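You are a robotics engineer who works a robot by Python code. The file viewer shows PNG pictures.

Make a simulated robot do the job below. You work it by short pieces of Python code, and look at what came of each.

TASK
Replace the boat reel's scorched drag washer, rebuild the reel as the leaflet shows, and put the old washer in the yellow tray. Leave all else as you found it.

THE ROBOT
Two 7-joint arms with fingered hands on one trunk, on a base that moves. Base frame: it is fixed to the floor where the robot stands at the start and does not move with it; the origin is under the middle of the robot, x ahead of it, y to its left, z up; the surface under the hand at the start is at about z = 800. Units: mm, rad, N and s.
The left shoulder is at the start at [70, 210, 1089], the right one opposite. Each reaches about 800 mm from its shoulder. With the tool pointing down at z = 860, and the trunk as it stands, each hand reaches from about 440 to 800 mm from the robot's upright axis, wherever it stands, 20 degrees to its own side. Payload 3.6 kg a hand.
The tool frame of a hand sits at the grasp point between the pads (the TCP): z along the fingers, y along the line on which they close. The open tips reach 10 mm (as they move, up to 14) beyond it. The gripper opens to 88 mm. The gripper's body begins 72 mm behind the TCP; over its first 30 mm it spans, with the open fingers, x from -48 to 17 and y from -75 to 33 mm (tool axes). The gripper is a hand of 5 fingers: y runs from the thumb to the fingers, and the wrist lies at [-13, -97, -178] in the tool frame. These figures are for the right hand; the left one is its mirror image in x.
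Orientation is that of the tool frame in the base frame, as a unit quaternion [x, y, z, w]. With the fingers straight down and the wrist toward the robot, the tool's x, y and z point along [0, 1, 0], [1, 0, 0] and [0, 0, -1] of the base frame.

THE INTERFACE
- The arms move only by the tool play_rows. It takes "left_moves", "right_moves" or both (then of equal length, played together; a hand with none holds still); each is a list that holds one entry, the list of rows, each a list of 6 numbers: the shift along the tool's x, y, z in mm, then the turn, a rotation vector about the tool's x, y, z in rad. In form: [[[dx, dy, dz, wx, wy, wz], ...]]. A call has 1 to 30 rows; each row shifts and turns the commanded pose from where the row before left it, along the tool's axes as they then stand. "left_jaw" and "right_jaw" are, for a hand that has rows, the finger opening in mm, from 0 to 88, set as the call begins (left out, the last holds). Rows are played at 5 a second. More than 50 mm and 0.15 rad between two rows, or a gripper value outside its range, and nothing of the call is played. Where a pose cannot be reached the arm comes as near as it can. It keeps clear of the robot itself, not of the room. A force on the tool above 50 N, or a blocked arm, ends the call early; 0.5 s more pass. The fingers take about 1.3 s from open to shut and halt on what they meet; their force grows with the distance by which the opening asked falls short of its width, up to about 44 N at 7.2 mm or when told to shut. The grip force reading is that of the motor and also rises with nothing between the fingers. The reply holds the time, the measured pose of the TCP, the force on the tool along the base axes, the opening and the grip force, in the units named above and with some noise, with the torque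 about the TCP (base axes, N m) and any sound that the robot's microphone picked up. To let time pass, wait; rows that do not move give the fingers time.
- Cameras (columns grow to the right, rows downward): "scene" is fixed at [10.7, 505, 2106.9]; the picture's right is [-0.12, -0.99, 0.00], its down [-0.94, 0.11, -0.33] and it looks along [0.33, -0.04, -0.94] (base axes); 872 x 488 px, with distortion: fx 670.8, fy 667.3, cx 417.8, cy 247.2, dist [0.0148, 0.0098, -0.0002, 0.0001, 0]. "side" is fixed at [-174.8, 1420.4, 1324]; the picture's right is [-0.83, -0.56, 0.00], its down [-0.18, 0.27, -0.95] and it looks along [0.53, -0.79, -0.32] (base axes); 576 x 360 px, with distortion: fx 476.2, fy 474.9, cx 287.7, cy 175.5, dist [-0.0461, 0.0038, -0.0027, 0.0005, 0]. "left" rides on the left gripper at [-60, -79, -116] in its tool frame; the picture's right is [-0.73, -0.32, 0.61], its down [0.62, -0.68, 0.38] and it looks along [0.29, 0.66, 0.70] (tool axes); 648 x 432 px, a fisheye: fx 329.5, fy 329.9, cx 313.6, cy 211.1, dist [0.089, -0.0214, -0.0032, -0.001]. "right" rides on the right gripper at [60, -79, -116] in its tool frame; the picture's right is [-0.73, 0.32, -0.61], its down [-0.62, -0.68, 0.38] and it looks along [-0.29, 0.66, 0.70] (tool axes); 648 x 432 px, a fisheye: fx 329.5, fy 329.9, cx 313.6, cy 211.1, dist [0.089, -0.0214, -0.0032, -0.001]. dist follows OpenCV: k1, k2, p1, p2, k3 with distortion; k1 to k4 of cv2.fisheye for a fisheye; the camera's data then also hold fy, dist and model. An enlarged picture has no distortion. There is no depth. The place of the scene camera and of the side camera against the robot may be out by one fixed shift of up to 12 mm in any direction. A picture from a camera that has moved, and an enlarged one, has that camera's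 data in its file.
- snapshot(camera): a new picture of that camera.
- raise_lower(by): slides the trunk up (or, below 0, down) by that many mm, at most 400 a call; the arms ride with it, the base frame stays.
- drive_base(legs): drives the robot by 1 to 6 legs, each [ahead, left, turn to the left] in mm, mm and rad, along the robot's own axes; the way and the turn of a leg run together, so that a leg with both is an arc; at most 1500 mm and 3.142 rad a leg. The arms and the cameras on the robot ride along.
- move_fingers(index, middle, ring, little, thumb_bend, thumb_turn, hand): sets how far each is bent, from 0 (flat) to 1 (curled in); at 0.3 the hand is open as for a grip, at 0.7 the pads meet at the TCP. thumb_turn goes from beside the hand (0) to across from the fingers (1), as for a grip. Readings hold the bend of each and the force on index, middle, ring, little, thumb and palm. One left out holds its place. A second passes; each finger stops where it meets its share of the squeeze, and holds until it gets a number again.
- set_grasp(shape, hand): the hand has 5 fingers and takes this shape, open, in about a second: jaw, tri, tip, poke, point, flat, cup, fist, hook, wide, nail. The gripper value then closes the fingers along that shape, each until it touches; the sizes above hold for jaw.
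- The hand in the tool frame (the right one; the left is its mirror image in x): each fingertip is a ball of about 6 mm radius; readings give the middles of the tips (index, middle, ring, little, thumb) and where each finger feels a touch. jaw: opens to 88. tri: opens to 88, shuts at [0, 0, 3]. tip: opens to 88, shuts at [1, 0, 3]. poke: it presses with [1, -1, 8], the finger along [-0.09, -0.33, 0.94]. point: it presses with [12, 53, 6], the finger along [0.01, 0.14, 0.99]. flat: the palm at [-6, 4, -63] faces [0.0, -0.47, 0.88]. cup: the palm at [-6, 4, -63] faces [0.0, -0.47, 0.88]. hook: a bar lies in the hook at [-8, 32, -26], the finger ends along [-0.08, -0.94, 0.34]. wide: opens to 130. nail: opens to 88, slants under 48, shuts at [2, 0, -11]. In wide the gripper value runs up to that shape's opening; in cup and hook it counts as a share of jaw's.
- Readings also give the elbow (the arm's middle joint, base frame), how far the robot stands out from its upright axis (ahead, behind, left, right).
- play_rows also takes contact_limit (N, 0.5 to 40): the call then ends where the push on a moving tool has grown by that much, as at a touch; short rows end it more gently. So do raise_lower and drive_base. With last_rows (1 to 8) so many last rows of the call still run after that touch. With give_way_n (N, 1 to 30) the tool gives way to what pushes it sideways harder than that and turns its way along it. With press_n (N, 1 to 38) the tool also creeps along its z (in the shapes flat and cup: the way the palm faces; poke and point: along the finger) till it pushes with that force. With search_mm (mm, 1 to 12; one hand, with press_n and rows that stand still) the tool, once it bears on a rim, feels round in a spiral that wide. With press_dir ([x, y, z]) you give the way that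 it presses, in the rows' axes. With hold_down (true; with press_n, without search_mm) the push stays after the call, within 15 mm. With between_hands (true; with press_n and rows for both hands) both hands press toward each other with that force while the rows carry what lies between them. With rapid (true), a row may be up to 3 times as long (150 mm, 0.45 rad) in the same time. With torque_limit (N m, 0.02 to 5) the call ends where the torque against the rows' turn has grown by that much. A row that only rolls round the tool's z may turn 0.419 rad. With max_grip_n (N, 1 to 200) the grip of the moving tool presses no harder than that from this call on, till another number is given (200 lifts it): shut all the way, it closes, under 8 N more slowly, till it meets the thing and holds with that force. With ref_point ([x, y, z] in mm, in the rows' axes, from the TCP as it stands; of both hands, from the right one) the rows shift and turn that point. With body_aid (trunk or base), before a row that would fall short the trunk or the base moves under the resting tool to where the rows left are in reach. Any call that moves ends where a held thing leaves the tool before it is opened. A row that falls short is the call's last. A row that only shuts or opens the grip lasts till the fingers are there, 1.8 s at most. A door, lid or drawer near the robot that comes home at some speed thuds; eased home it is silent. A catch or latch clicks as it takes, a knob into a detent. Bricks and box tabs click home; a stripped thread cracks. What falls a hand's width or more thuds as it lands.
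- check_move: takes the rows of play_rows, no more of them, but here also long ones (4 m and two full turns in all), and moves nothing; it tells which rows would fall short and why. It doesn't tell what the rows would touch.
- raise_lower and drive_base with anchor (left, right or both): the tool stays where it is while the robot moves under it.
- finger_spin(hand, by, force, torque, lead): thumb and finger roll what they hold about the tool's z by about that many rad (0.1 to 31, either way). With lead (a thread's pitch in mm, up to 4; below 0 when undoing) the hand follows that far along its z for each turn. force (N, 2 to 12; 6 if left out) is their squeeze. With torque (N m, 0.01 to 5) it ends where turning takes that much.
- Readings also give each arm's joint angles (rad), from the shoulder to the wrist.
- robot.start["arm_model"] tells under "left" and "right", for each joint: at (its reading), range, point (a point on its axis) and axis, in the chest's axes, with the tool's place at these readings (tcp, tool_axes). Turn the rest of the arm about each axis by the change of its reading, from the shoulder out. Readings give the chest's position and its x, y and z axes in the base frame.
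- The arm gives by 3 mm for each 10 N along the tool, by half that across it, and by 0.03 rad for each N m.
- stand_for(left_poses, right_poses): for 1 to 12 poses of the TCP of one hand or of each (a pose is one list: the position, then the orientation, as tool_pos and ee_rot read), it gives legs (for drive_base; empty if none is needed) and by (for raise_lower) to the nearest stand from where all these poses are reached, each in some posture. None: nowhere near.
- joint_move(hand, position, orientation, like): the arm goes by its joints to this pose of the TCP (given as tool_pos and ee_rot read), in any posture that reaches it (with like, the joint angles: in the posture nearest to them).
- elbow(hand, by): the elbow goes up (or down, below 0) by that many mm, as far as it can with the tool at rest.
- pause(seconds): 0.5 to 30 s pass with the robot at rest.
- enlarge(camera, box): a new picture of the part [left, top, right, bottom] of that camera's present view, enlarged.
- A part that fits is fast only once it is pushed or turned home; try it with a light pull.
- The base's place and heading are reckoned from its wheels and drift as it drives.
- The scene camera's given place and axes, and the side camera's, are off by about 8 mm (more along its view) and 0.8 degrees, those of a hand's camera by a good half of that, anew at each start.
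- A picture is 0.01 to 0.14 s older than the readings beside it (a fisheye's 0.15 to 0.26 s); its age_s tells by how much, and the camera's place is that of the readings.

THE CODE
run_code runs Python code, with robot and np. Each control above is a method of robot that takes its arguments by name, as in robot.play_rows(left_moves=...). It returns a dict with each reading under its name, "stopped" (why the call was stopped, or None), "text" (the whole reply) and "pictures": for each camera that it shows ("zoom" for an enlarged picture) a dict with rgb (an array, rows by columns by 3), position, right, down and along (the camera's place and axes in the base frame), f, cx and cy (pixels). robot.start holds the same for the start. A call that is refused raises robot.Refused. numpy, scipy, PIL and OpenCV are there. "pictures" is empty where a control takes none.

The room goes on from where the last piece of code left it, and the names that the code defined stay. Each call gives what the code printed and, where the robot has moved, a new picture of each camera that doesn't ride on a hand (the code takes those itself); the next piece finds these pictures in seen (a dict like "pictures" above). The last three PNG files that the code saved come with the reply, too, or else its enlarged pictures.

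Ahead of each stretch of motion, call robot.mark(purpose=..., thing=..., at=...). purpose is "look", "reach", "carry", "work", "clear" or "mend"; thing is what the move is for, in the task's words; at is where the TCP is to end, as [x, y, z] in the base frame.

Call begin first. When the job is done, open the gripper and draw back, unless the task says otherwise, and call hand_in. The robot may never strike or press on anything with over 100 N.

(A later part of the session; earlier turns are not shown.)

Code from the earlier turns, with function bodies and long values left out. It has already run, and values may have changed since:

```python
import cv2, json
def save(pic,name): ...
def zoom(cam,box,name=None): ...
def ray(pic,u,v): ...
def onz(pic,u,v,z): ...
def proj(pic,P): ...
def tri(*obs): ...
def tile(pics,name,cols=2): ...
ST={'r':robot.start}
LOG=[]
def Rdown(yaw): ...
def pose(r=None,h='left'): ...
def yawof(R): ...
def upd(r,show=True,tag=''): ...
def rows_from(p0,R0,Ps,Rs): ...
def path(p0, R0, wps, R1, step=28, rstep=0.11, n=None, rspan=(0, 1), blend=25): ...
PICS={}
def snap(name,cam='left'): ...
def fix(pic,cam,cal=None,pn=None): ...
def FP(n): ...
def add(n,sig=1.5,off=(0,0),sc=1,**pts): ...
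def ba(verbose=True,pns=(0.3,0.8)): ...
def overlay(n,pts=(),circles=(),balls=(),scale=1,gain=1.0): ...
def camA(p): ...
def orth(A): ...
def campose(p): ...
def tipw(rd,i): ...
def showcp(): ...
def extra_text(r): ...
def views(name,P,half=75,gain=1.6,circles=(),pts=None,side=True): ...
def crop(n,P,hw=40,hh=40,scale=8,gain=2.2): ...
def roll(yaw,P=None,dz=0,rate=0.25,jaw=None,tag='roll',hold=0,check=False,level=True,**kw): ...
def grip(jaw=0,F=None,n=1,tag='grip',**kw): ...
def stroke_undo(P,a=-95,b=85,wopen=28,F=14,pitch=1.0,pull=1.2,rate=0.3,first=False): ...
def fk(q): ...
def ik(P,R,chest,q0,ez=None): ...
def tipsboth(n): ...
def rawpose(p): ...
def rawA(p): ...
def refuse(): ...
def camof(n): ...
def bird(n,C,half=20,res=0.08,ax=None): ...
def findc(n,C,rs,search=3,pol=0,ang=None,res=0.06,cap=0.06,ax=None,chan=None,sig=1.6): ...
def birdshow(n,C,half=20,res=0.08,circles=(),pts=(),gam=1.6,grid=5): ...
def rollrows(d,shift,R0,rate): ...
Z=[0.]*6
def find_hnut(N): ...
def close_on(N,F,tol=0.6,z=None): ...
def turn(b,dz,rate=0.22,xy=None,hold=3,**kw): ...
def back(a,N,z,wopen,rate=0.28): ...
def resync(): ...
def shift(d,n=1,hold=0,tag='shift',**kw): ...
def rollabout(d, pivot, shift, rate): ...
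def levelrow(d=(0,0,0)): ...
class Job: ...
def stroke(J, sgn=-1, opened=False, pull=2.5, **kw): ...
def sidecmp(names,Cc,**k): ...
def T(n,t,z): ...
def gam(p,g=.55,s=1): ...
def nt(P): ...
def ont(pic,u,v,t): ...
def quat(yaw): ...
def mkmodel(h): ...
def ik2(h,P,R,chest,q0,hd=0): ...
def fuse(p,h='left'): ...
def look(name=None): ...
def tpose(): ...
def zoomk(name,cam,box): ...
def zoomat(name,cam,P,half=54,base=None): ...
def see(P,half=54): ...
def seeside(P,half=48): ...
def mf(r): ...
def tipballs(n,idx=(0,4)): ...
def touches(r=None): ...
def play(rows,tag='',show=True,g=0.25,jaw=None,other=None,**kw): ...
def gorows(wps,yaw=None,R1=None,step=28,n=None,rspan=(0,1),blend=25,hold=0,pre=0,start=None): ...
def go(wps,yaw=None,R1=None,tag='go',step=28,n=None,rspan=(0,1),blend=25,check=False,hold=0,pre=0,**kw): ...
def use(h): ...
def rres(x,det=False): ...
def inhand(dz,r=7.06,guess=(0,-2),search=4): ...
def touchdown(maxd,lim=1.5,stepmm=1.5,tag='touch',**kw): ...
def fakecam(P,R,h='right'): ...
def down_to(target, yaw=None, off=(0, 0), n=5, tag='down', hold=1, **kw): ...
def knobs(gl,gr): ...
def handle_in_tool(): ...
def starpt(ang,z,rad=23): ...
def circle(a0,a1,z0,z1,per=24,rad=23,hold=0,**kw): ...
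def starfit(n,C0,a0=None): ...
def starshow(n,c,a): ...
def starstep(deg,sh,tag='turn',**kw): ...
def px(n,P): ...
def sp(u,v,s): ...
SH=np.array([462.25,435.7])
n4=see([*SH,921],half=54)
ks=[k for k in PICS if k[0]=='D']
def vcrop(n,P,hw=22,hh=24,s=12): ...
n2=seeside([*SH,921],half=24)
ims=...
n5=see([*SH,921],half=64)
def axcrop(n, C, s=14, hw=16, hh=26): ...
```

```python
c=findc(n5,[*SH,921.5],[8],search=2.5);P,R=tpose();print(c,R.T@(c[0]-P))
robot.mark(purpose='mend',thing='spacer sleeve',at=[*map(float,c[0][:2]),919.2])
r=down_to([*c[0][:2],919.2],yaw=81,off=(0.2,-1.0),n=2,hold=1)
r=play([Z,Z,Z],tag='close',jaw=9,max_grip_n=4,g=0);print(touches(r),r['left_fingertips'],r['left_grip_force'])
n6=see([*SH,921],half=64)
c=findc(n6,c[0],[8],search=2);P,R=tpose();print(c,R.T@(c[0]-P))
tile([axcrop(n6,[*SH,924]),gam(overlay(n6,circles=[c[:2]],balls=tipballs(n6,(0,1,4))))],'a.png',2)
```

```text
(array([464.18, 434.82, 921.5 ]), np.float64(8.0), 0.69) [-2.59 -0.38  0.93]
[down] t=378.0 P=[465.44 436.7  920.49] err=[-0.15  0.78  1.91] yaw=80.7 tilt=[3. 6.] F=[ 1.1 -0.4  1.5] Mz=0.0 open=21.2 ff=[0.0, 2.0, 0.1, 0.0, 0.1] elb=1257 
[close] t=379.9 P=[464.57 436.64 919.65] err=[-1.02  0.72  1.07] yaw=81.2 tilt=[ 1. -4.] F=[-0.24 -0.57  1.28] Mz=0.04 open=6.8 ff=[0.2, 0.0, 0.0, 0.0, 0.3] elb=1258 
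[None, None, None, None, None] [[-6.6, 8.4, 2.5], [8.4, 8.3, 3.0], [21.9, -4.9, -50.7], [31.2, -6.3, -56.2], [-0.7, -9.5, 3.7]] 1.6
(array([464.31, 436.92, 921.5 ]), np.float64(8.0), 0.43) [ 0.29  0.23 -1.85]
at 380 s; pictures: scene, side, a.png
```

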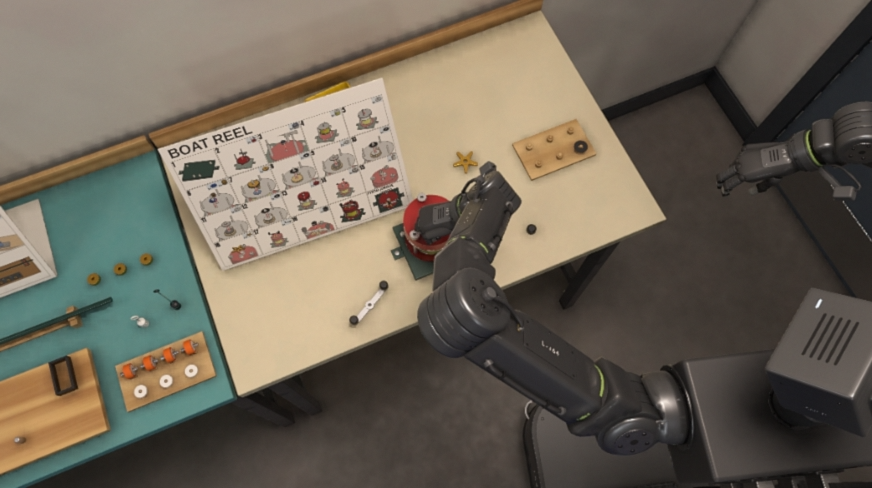

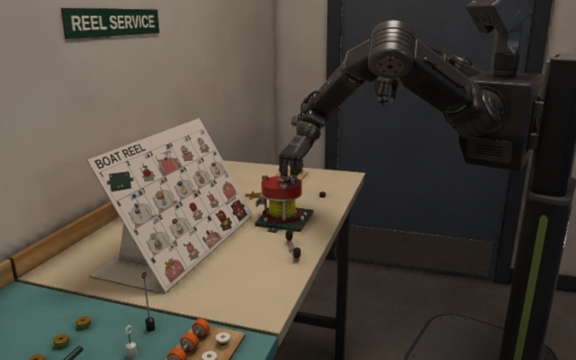

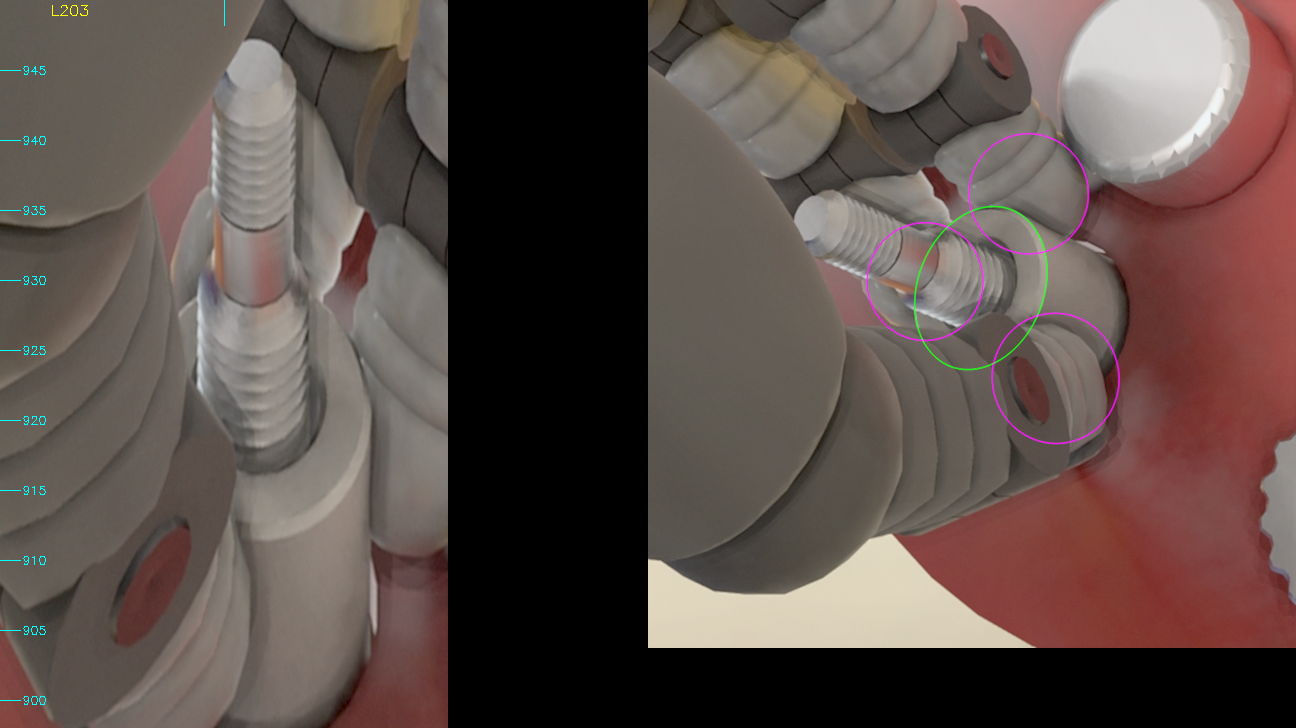

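```python
robot.mark(purpose='work',thing='spacer sleeve',at=[464.5,436.6,975.])
P,R=tpose();c_,Q=ST['cmd']
r=play([[*map(float,Q.T@np.array([0,0,d])),0,0,0] for d in (2,3,4,3)]+[Z]*2,tag='lift',g=0)
print(touches(r),r['left_fingertips'],r['left_grip_force'])
n7=see(tpose()[0]-[0,0,5],half=64);n2=seeside([*SH,925],half=24)
tile([axcrop(n7,[464.2,436.2,926]),gam(FP(n7)['rgb']),vcrop(n2,[*SH,925])],'a.png',3)
```

```text
[lift] t=381.6 P=[464.56 435.83 930.54] err=[-1.02 -0.09 -0.04] yaw=81.2 tilt=[ 2. -4.] F=[-0.14 -0.48 -0.34] Mz=0.01 open=8.6 ff=[0.1, 0.1, 0.0, 0.0, 0.0] elb=1262 ['stopped in row 6 (left hand): the held thing left the tool; the commanded pose is now the measured one']
[None, None, None, None, None] [[-8.7, 11.4, 3.2], [7.4, 10.0, 2.7], [20.7, -5.2, -45.6], [31.2, -6.7, -52.0], [0.6, -10.5, 2.7]] 0.1
at 382 s; pictures: scene, side, a.png
```

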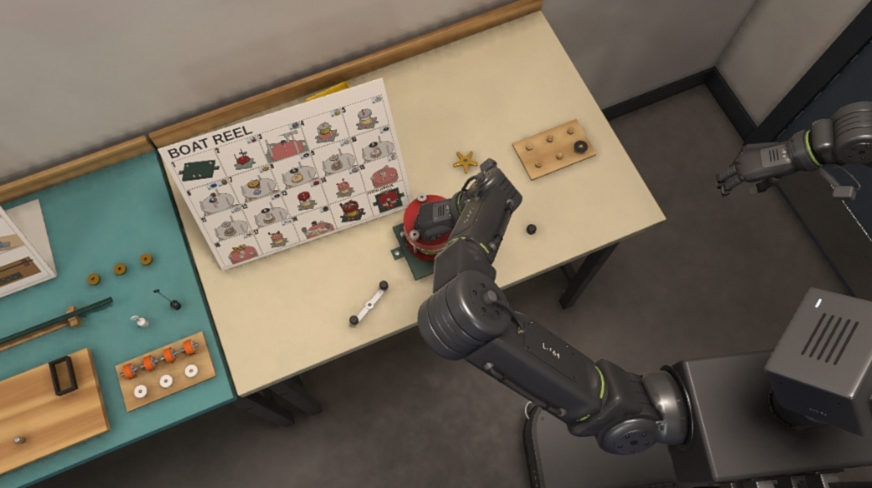

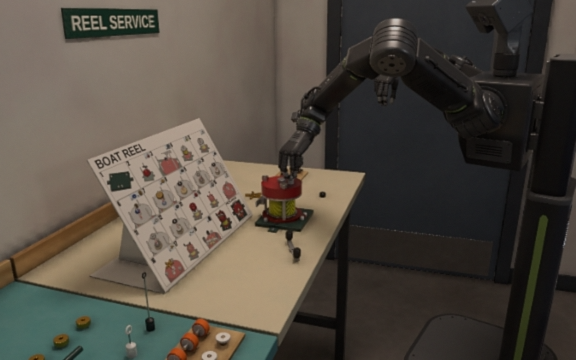

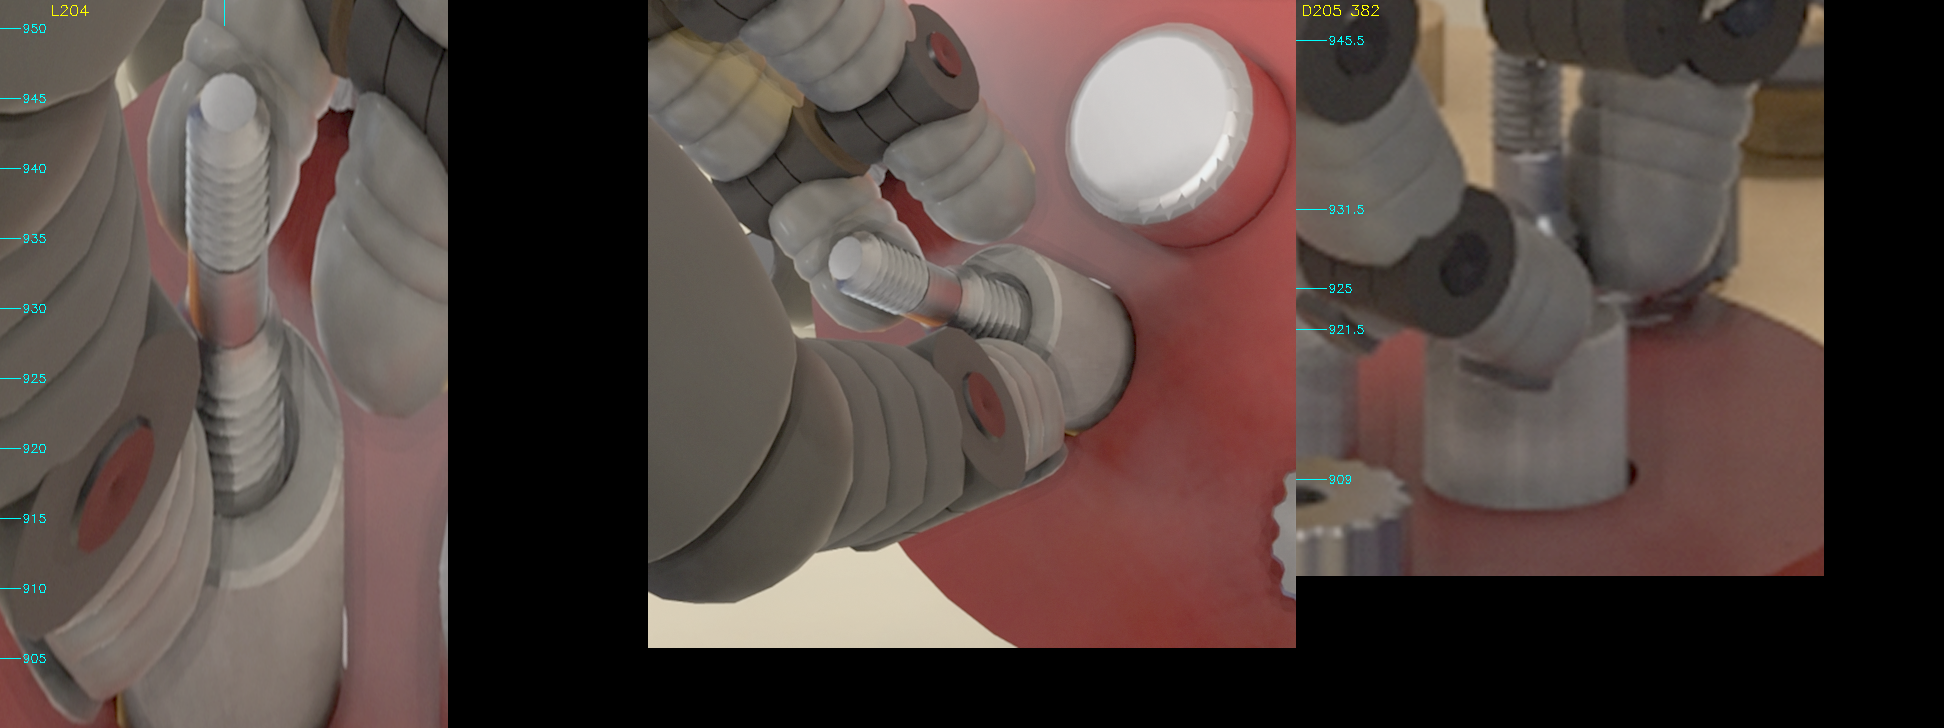

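```python
c=findc(n7,[464.2,435.5,921.5],[8],search=2);P,R=tpose();print(c,R.T@(c[0]-P))
robot.mark(purpose='mend',thing='spacer sleeve',at=[*map(float,c[0][:2]),919.2])
r=down_to([*c[0][:2],919.0],yaw=81,off=(0.3,1.0),n=4,hold=2,jaw=18,max_grip_n=8,pre=1)
n8=see([*SH,921],half=64)
c=findc(n8,c[0],[8],search=2);P,R=tpose();print(c,R.T@(c[0]-P),r['left_fingertips'])
tile([axcrop(n8,[*c[0][:2],924]),gam(overlay(n8,circles=[c[:2]],balls=tipballs(n8,(0,1,4))))],'a.png',2)
```

```text
(array([464.76, 436.11, 921.5 ]), np.float64(8.0), 0.41) [-0.13  0.34  9.04]
[down] t=383.6 P=[464.82 436.22 919.34] err=[-0.09  1.15  0.34] yaw=81.2 tilt=[ 1. -3.] F=[ 0.02 -0.08  0.85] Mz=0.01 open=16.3 ff=[0.0, 0.4, 0.0, 0.0, 0.1] elb=1257 
(array([464.9, 436.8, 921.5]), np.float64(8.0), 0.64) [ 0.01  0.57 -2.16] [[-8.7, 13.9, 2.4], [7.0, 16.0, 2.8], [20.7, -5.2, -45.6], [31.2, -6.7, -52.0], [-0.1, -14.8, 3.0]]
at 384 s; pictures: scene, side, a.png
```

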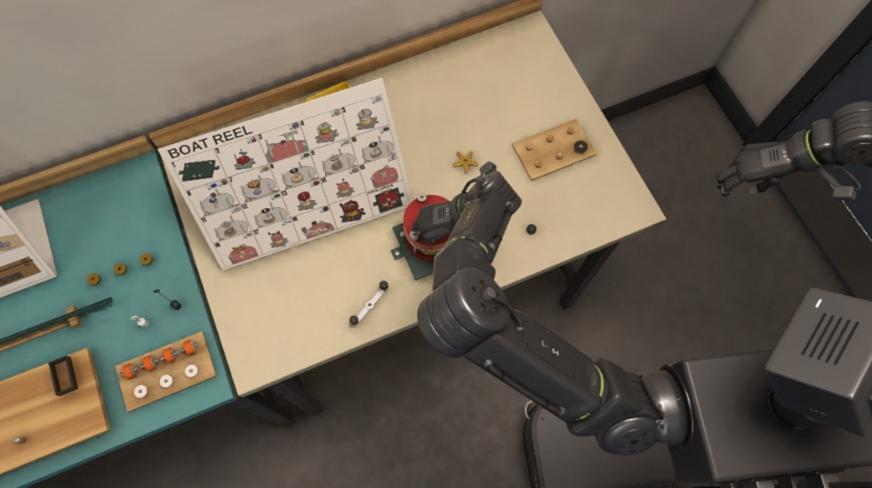

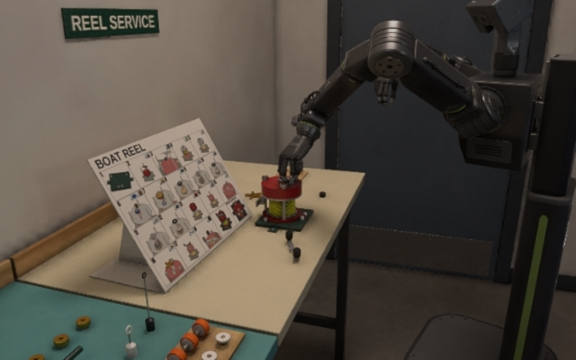

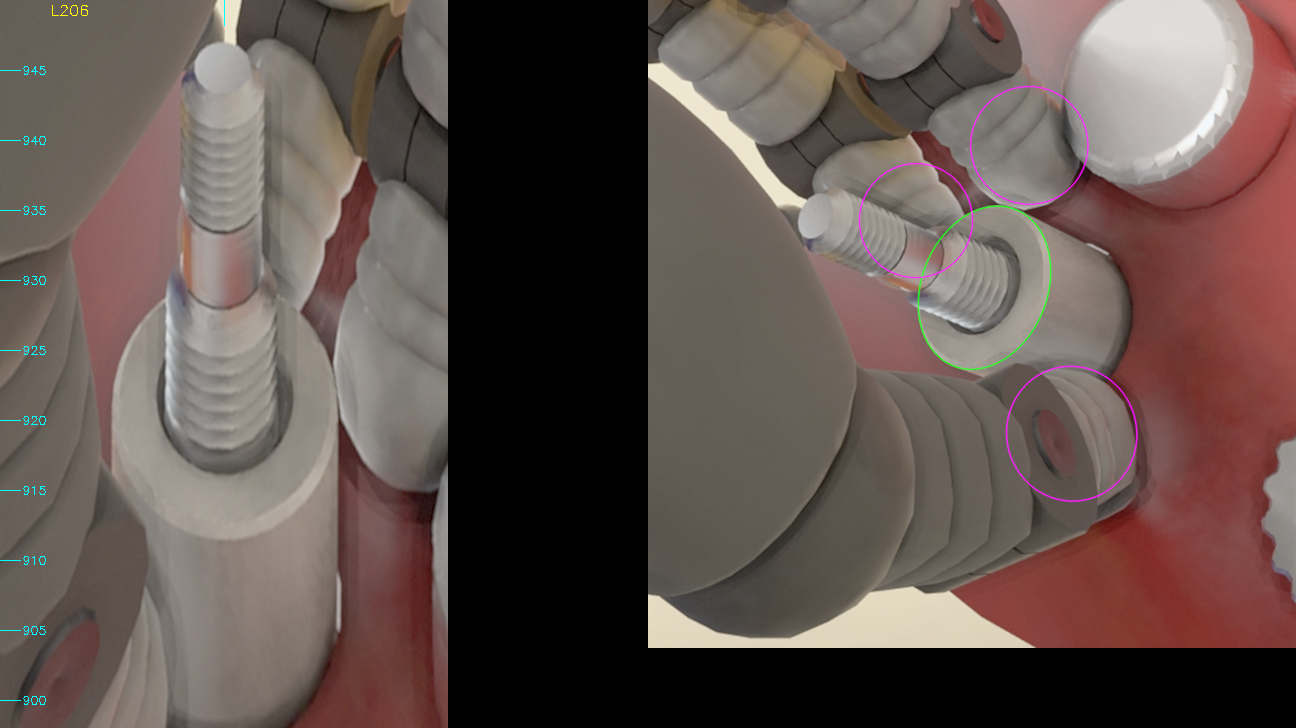

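```python
r=play([Z]*5,tag='close',jaw=0,max_grip_n=5,g=0);print(touches(r),r['left_fingertips'],r['left_grip_force'])
if r['left_finger forces'][4]<2:
    r=play([Z]*3,tag='close2',g=0);print(touches(r),r['left_fingertips'],r['left_grip_force'])
n9=see([*SH,921],half=64)
tile([axcrop(n9,[*c[0][:2],924]),gam(overlay(n9,circles=[c[:2]],balls=tipballs(n9,(0,1,4))))],'a.png',2)
```

```text
[close] t=385.5 P=[463.15 434.22 921.96] err=[-1.73 -1.14  2.88] yaw=81.1 tilt=[-0. -1.] F=[-3.27 -0.74  2.69] Mz=-0.03 open=0.2 ff=[0.1, 0.0, 0.0, 0.1, 0.0] elb=1258 
[None, None, None, None, None] [[-10.5, 9.0, 5.5], [8.3, -1.0, 1.7], [21.0, -5.5, -51.0], [31.4, -5.4, -55.2], [-2.3, -5.8, 3.0]] 5.2
[close2] t=386.3 P=[463.   434.79 921.42] err=[-1.88 -0.58  2.34] yaw=81.1 tilt=[ 2. -3.] F=[-7.31 -2.58  4.63] Mz=0.01 open=0.2 ff=[0.1, 0.1, 0.0, 0.0, 0.0] elb=1254 
[None, None, None, None, None] [[-9.3, 10.6, 5.8], [8.0, -2.5, 0.6], [19.9, -4.6, -54.9], [30.9, -5.1, -58.2], [-2.0, -7.9, 2.7]] 4.9
at 386 s; pictures: scene, side, a.png
```

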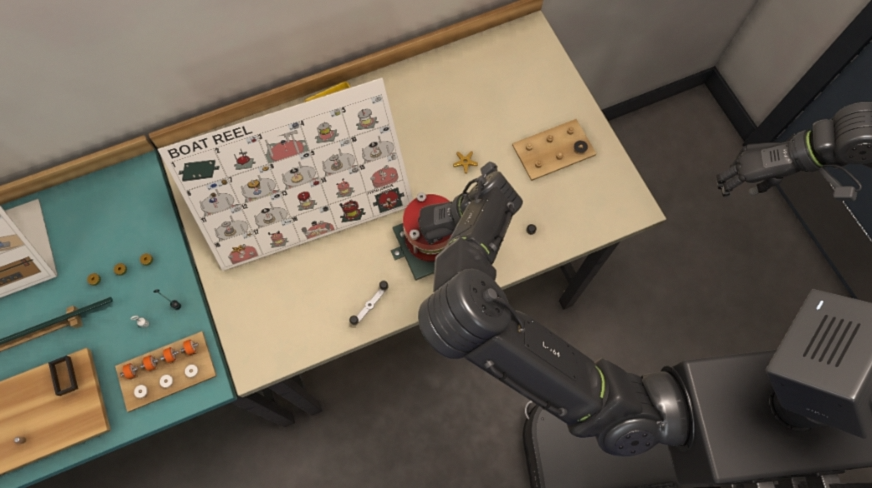

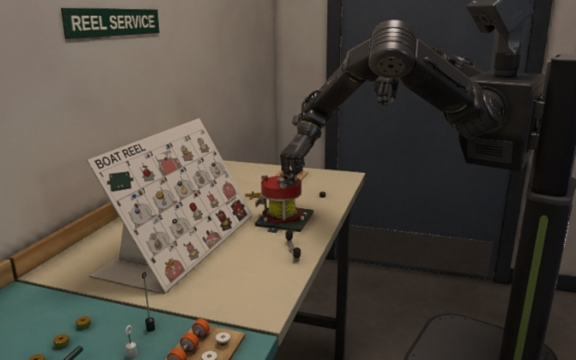

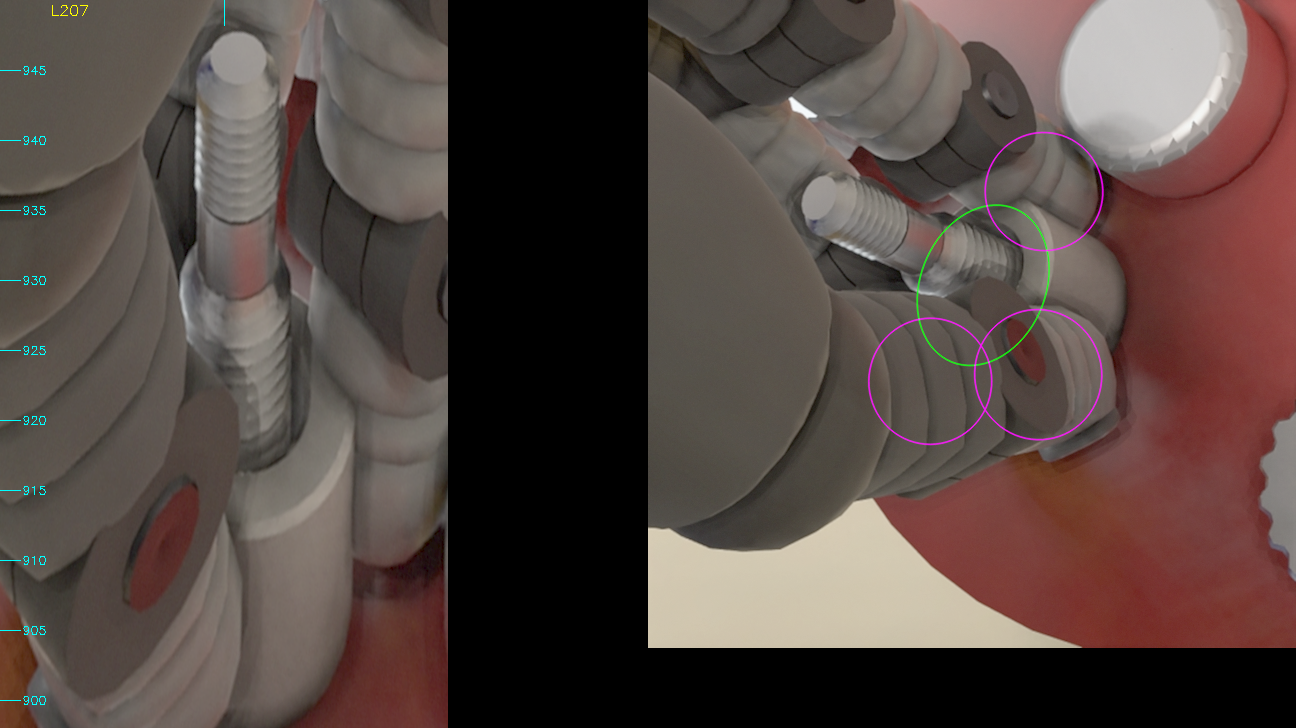

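```python
robot.mark(purpose='clear',thing='spacer sleeve',at=[464.,436.,924.])
c_,Q=ST['cmd']
r=play([[0,0,-1.5,0,0,0],[0,0,-1.5,0,0,0],Z,Z],tag='open',jaw=20,max_grip_n=10,g=0)
n9=see([*SH,921],half=64);n2=seeside([*SH,915],half=36)
c=findc(n9,c[0],[8],search=3);P,R=tpose();print(c,R.T@(c[0]-P),r['left_fingertips'])
tile([axcrop(n9,[*c[0][:2],924]),gam(overlay(n9,circles=[c[:2]],balls=tipballs(n9,(0,1,4)))),gam(FP(n2)['rgb'])],'a.png',3)
```

```text
[open] t=387.4 P=[465.68 435.25 921.87] err=[ 0.79 -0.11 -0.22] yaw=81.1 tilt=[ 2. -4.] F=[-0.64 -0.06 -0.29] Mz=-0.01 open=20.2 ff=[0.1, 0.1, 0.0, 0.1, 0.0] elb=1258 
(array([464.66, 435.76, 921.5 ]), np.float64(8.0), 0.57) [1.09 0.35 0.36] [[-8.8, 16.3, 2.8], [6.7, 17.1, 4.2], [20.7, -5.3, -47.3], [30.2, -6.4, -51.8], [0.2, -15.7, 2.1]]
at 387 s; pictures: scene, side, a.png
```

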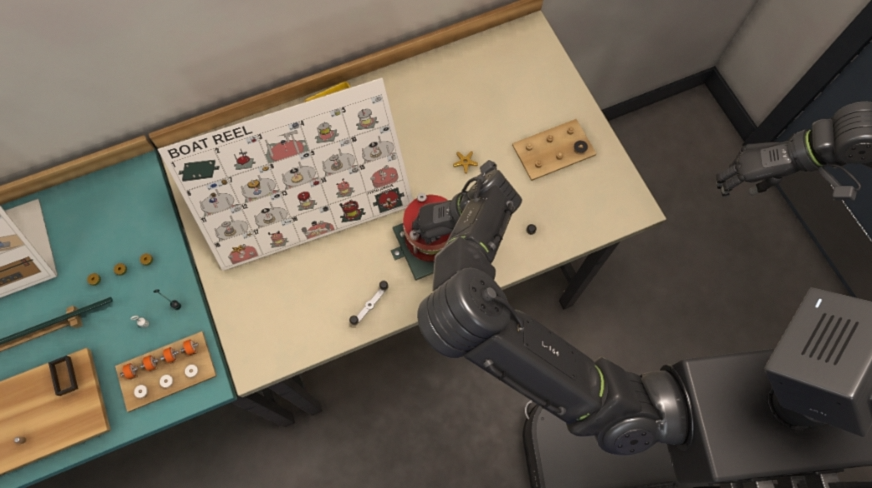

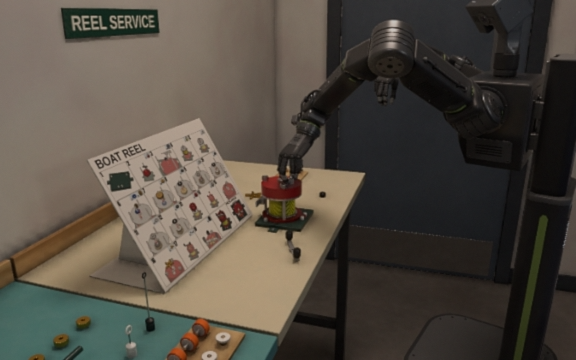

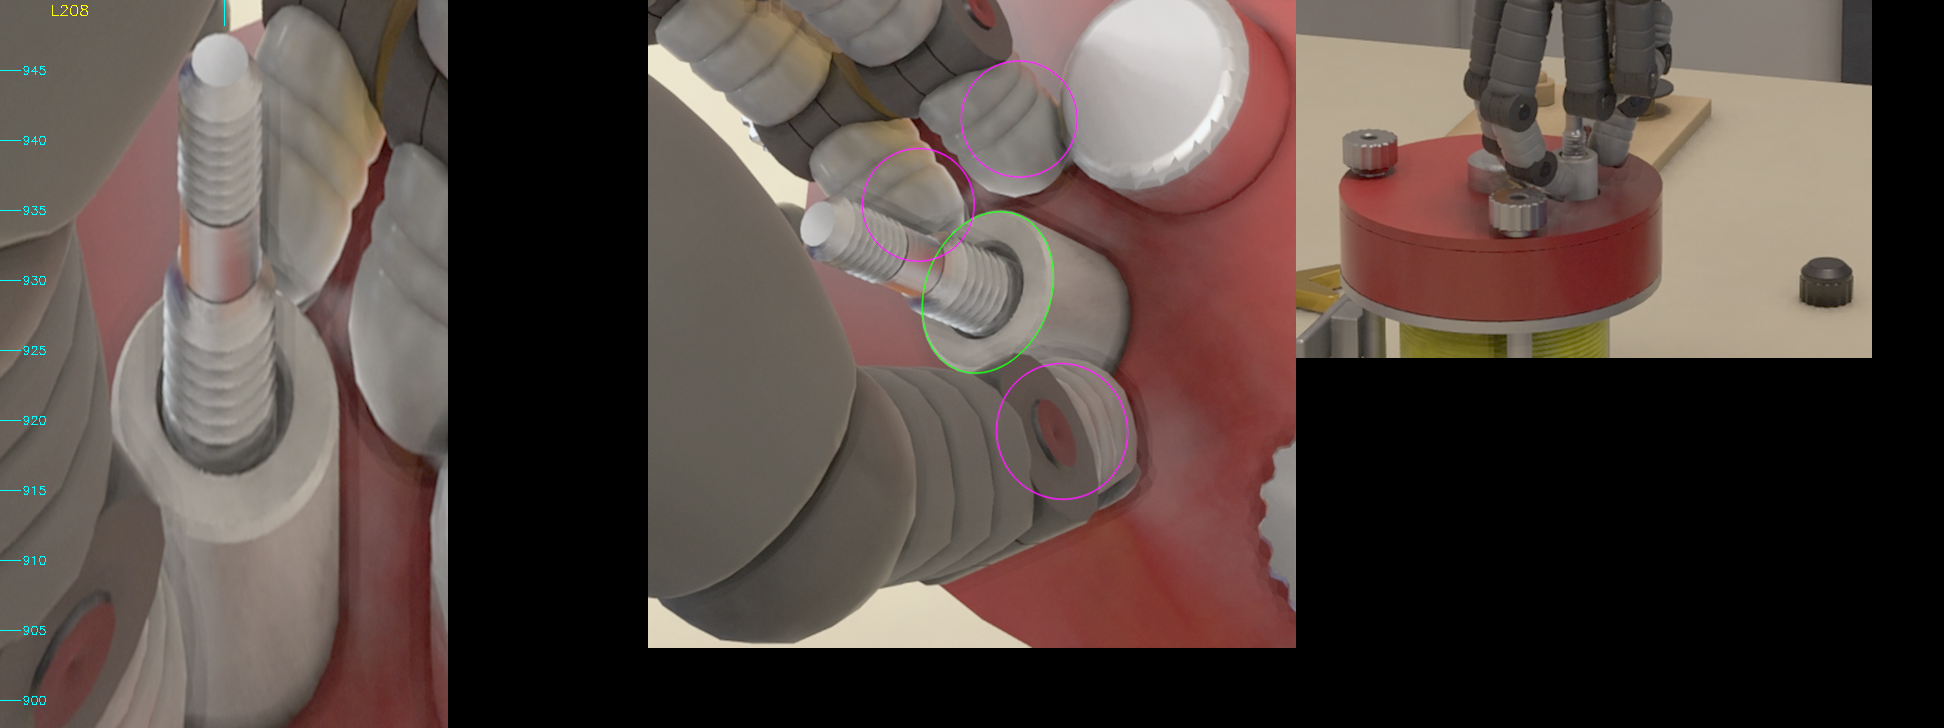

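```python
SH=c[0][:2].copy()
robot.mark(purpose='mend',thing='spacer sleeve',at=[*map(float,SH),919.])
r=go([[*SH,935],[*SH,952]],yaw=66,n=5,rspan=(0.35,1),tag='up')
r=upd(robot.set_grasp(shape='tip',hand='left'),show=False);resync()
r=play([Z]*2,jaw=22,max_grip_n=20,tag='narrow')
print(r['left_fingertips'])
r=down_to([*SH,919.0],yaw=66,off=(-0.3,0),n=6,hold=2)
n8=see([*SH,921],half=64)
c=findc(n8,[*SH,921.5],[8],search=2);P,R=tpose();print(c,R.T@(c[0]-P),r['left_fingertips'])
n2=seeside([*SH,921],half=22)
tile([axcrop(n8,[*c[0][:2],924]),gam(overlay(n8,circles=[c[:2]],balls=tipballs(n8,(0,4)))),gam(overlay(n2,circles=[c[:2]]))],'a.png',3)
```

```text
[up] t=388.8 P=[465.38 434.56 952.15] err=[ 0.73 -1.2   0.15] yaw=65.8 tilt=[-3.  1.] F=[0.1 0.3 0.5] Mz=0.03 open=20.5 ff=[0.0, 0.1, 0.0, 0.0, 0.0] elb=1261 
[narrow] t=391.9 P=[465.46 434.48 952.27] err=[0. 0. 0.] yaw=65.9 tilt=[-1.  0.] F=[-0.12  0.15  0.1 ] Mz=0.0 open=20.0 ff=[0.0, 0.1, 0.0, 0.0, 0.1] elb=1261 
[[-0.1, 16.7, 4.4], [6.2, -3.0, -38.8], [21.4, -6.5, -46.4], [30.2, -6.4, -51.8], [-0.3, -16.8, 2.7]]
[down] t=393.6 P=[463.22 437.28 920.17] err=[-1.16  1.39  1.17] yaw=65.9 tilt=[-1.  1.] F=[-0.66  0.26  0.67] Mz=0.02 open=20.0 ff=[0.0, 0.1, 0.0, 0.1, 0.0] elb=1248 
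(array([464.81, 436.59, 921.5 ]), np.float64(8.0), 0.63) [-1.73  0.03 -1.33] [[-0.1, 16.7, 4.4], [6.2, -3.0, -38.8], [21.4, -6.5, -46.4], [30.5, -7.4, -51.1], [0.0, -18.5, 3.6]]
at 394 s; pictures: scene, side, a.png
```

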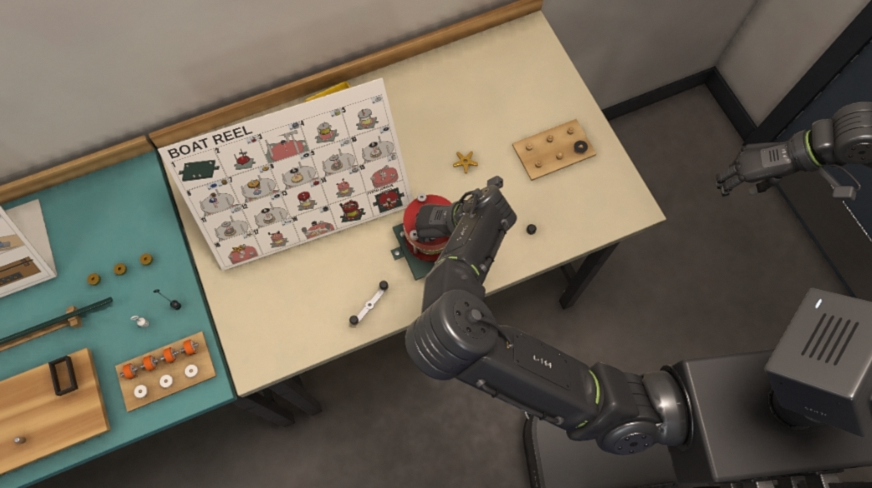

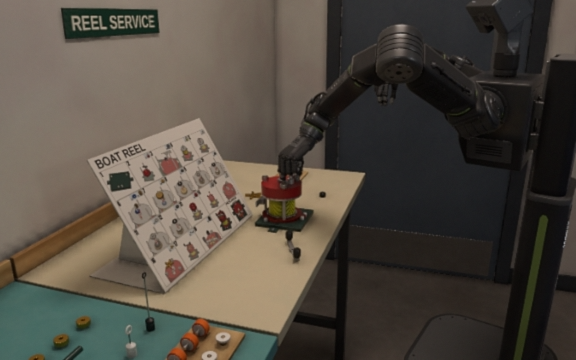

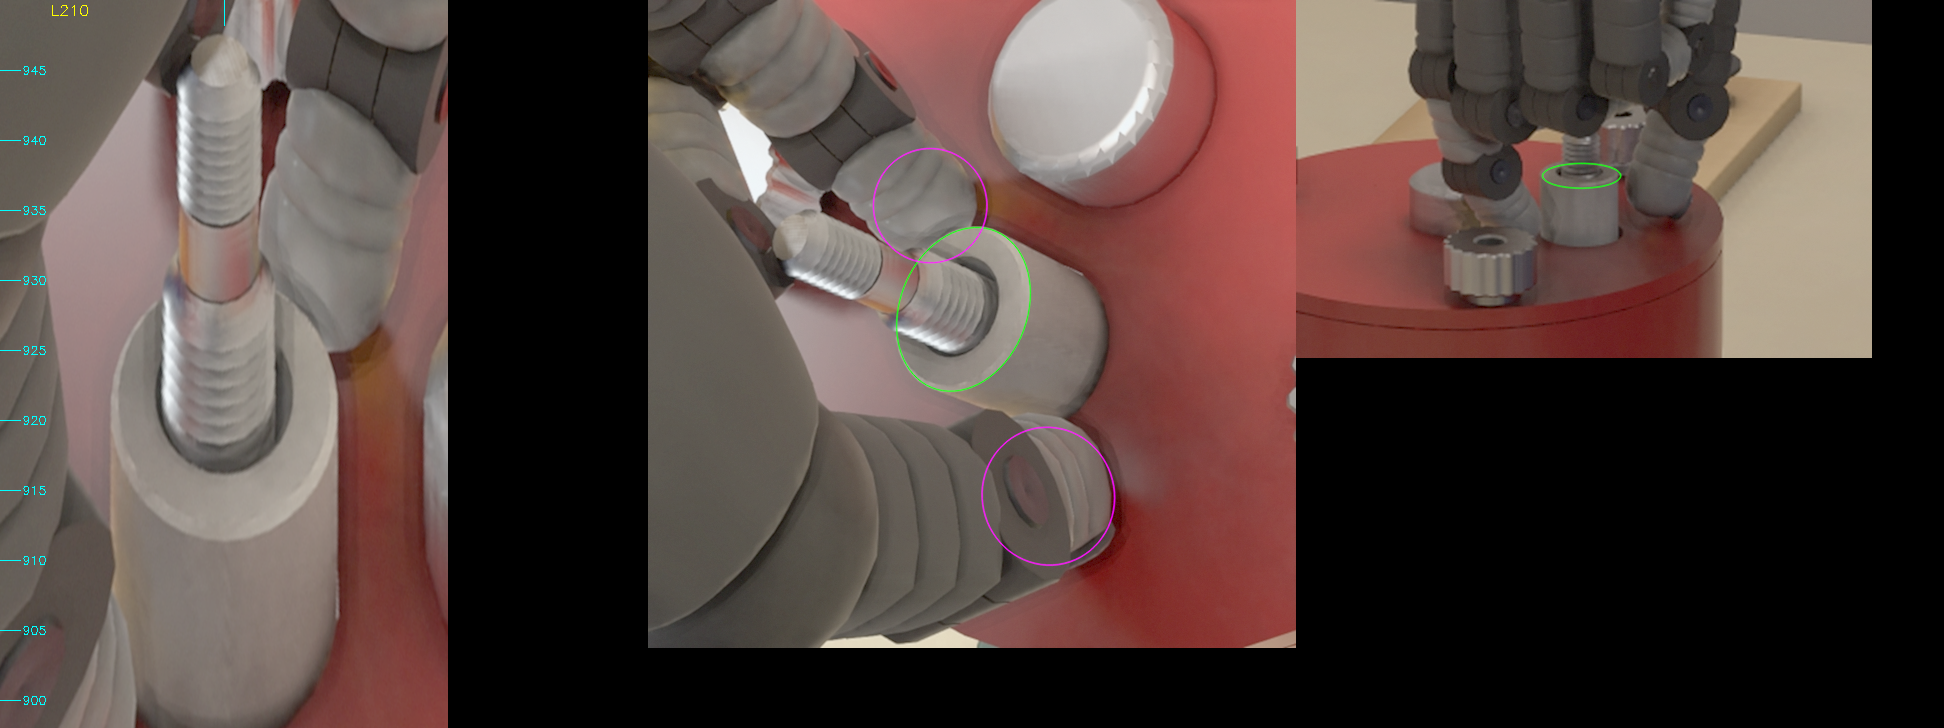

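```python
r=play([[-1.6,0,0.7,0,0,0],Z,Z],tag='centre',g=0)
n8=see([*SH,921],half=64)
c=findc(n8,[*SH,921.5],[8],search=2);P,R=tpose();o=R.T@(c[0]-P);print(c,o)
if abs(o[0]+0.3)<0.9:
    r=play([Z]*4,tag='close',jaw=0,max_grip_n=6,g=0);print(touches(r),r['left_fingertips'],r['left_grip_force'])
n9=see([*SH,921],half=64);n2=seeside([*SH,921],half=22)
tile([axcrop(n9,[*c[0][:2],924]),gam(overlay(n9,circles=[c[:2]],balls=tipballs(n9,(0,4)))),gam(overlay(n2,circles=[c[:2]]))],'a.png',3)
```

```text
[centre] t=394.4 P=[464.48 437.03 919.76] err=[-1.07  1.44  1.17] yaw=65.9 tilt=[-1.  2.] F=[-0.44  0.67  3.47] Mz=0.01 open=20.0 ff=[3.3, 0.1, 0.1, 0.0, 1.2] elb=1247 
(array([465.41, 437.  , 921.5 ]), np.float64(8.0), 0.61) [-0.86  0.36 -1.74]
[close] t=395.9 P=[463.86 437.85 919.73] err=[-1.7   2.27  1.14] yaw=65.9 tilt=[-3.  4.] F=[-3.    1.27  6.15] Mz=-0.01 open=0.1 ff=[0.0, 0.0, 0.0, 0.0, 0.0] elb=1251 
[None, None, None, None, None] [[-1.5, 7.9, 5.1], [7.1, -2.4, -43.1], [21.6, -6.2, -48.5], [30.4, -6.0, -54.4], [4.1, -9.2, 3.3]] 5.8
at 396 s; pictures: scene, side, a.png
```

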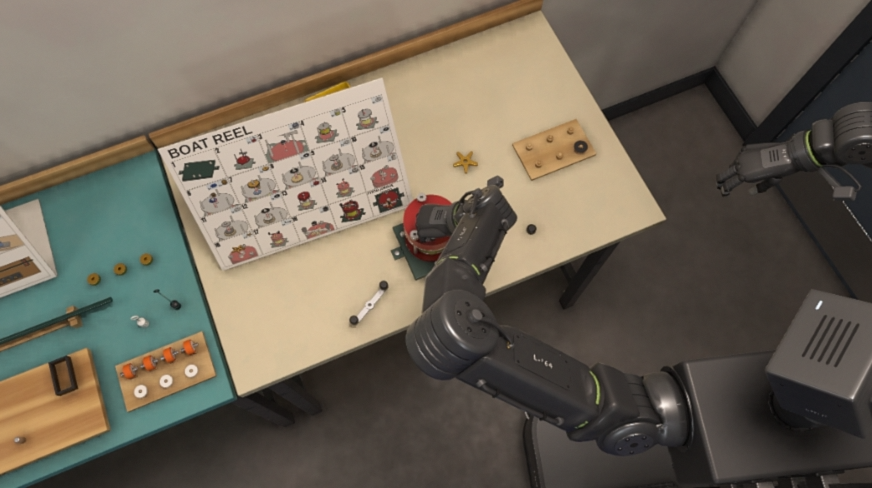

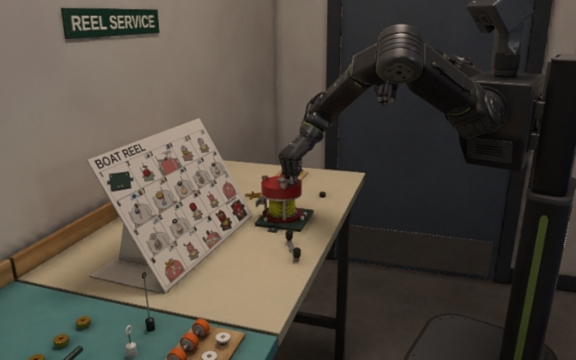

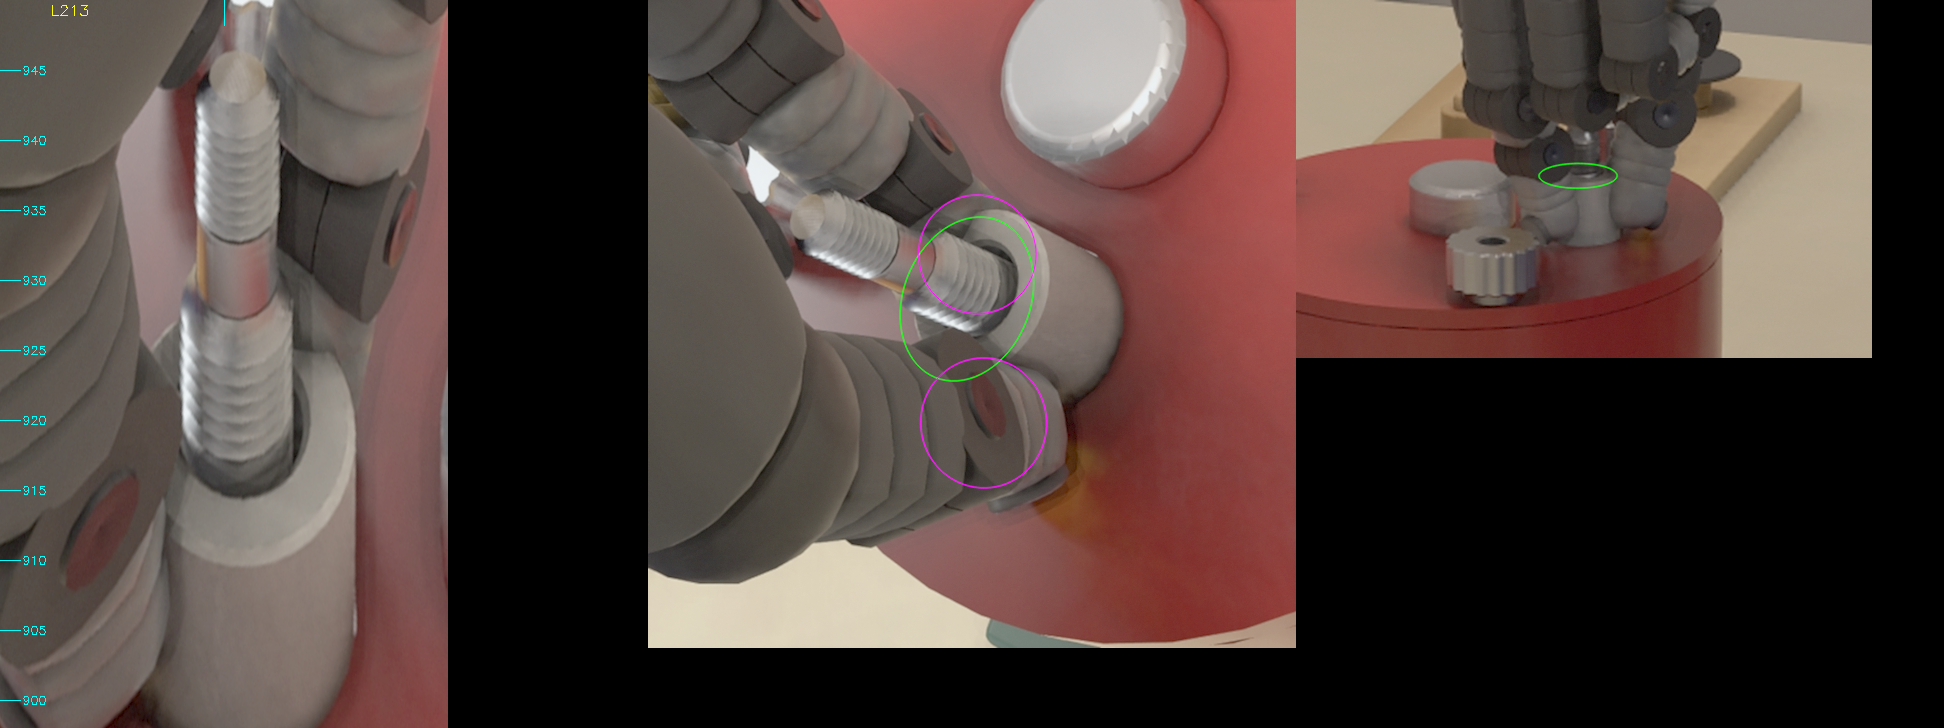

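```python
robot.mark(purpose='mend',thing='spacer sleeve',at=[465.5,436.5,921.5])
r=play([[0,0,-1.2,0,0,0],[0,0,-1.2,0,0,0],Z,Z],tag='open',jaw=19,max_grip_n=10,g=0)
n8=see([*SH,921],half=64)
c=findc(n8,[*SH,921.5],[8],search=3);P,R=tpose();o=R.T@(c[0]-P);print(c,o,r['left_fingertips'])
n2=seeside([*SH,921],half=22)
tile([axcrop(n8,[*c[0][:2],924]),gam(overlay(n8,circles=[c[:2]],balls=tipballs(n8,(0,4)))),gam(overlay(n2,circles=[c[:2]]))],'a.png',3)
```

```text
[open] t=397.0 P=[465.13 437.02 920.47] err=[-0.42  1.44 -0.52] yaw=65.8 tilt=[-2.  1.] F=[-0.13  0.07 -0.01] Mz=-0.02 open=19.9 ff=[0.1, 0.0, 0.0, 0.0, 0.1] elb=1251 
(array([464.42, 436.24, 921.5 ]), np.float64(8.0), 0.61) [ 0.34 -1.01 -1.03] [[0.1, 15.7, 3.1], [7.7, -3.6, -39.6], [20.8, -5.6, -45.9], [30.3, -7.5, -52.0], [0.4, -15.5, 1.6]]
at 397 s; pictures: scene, side, a.png
```

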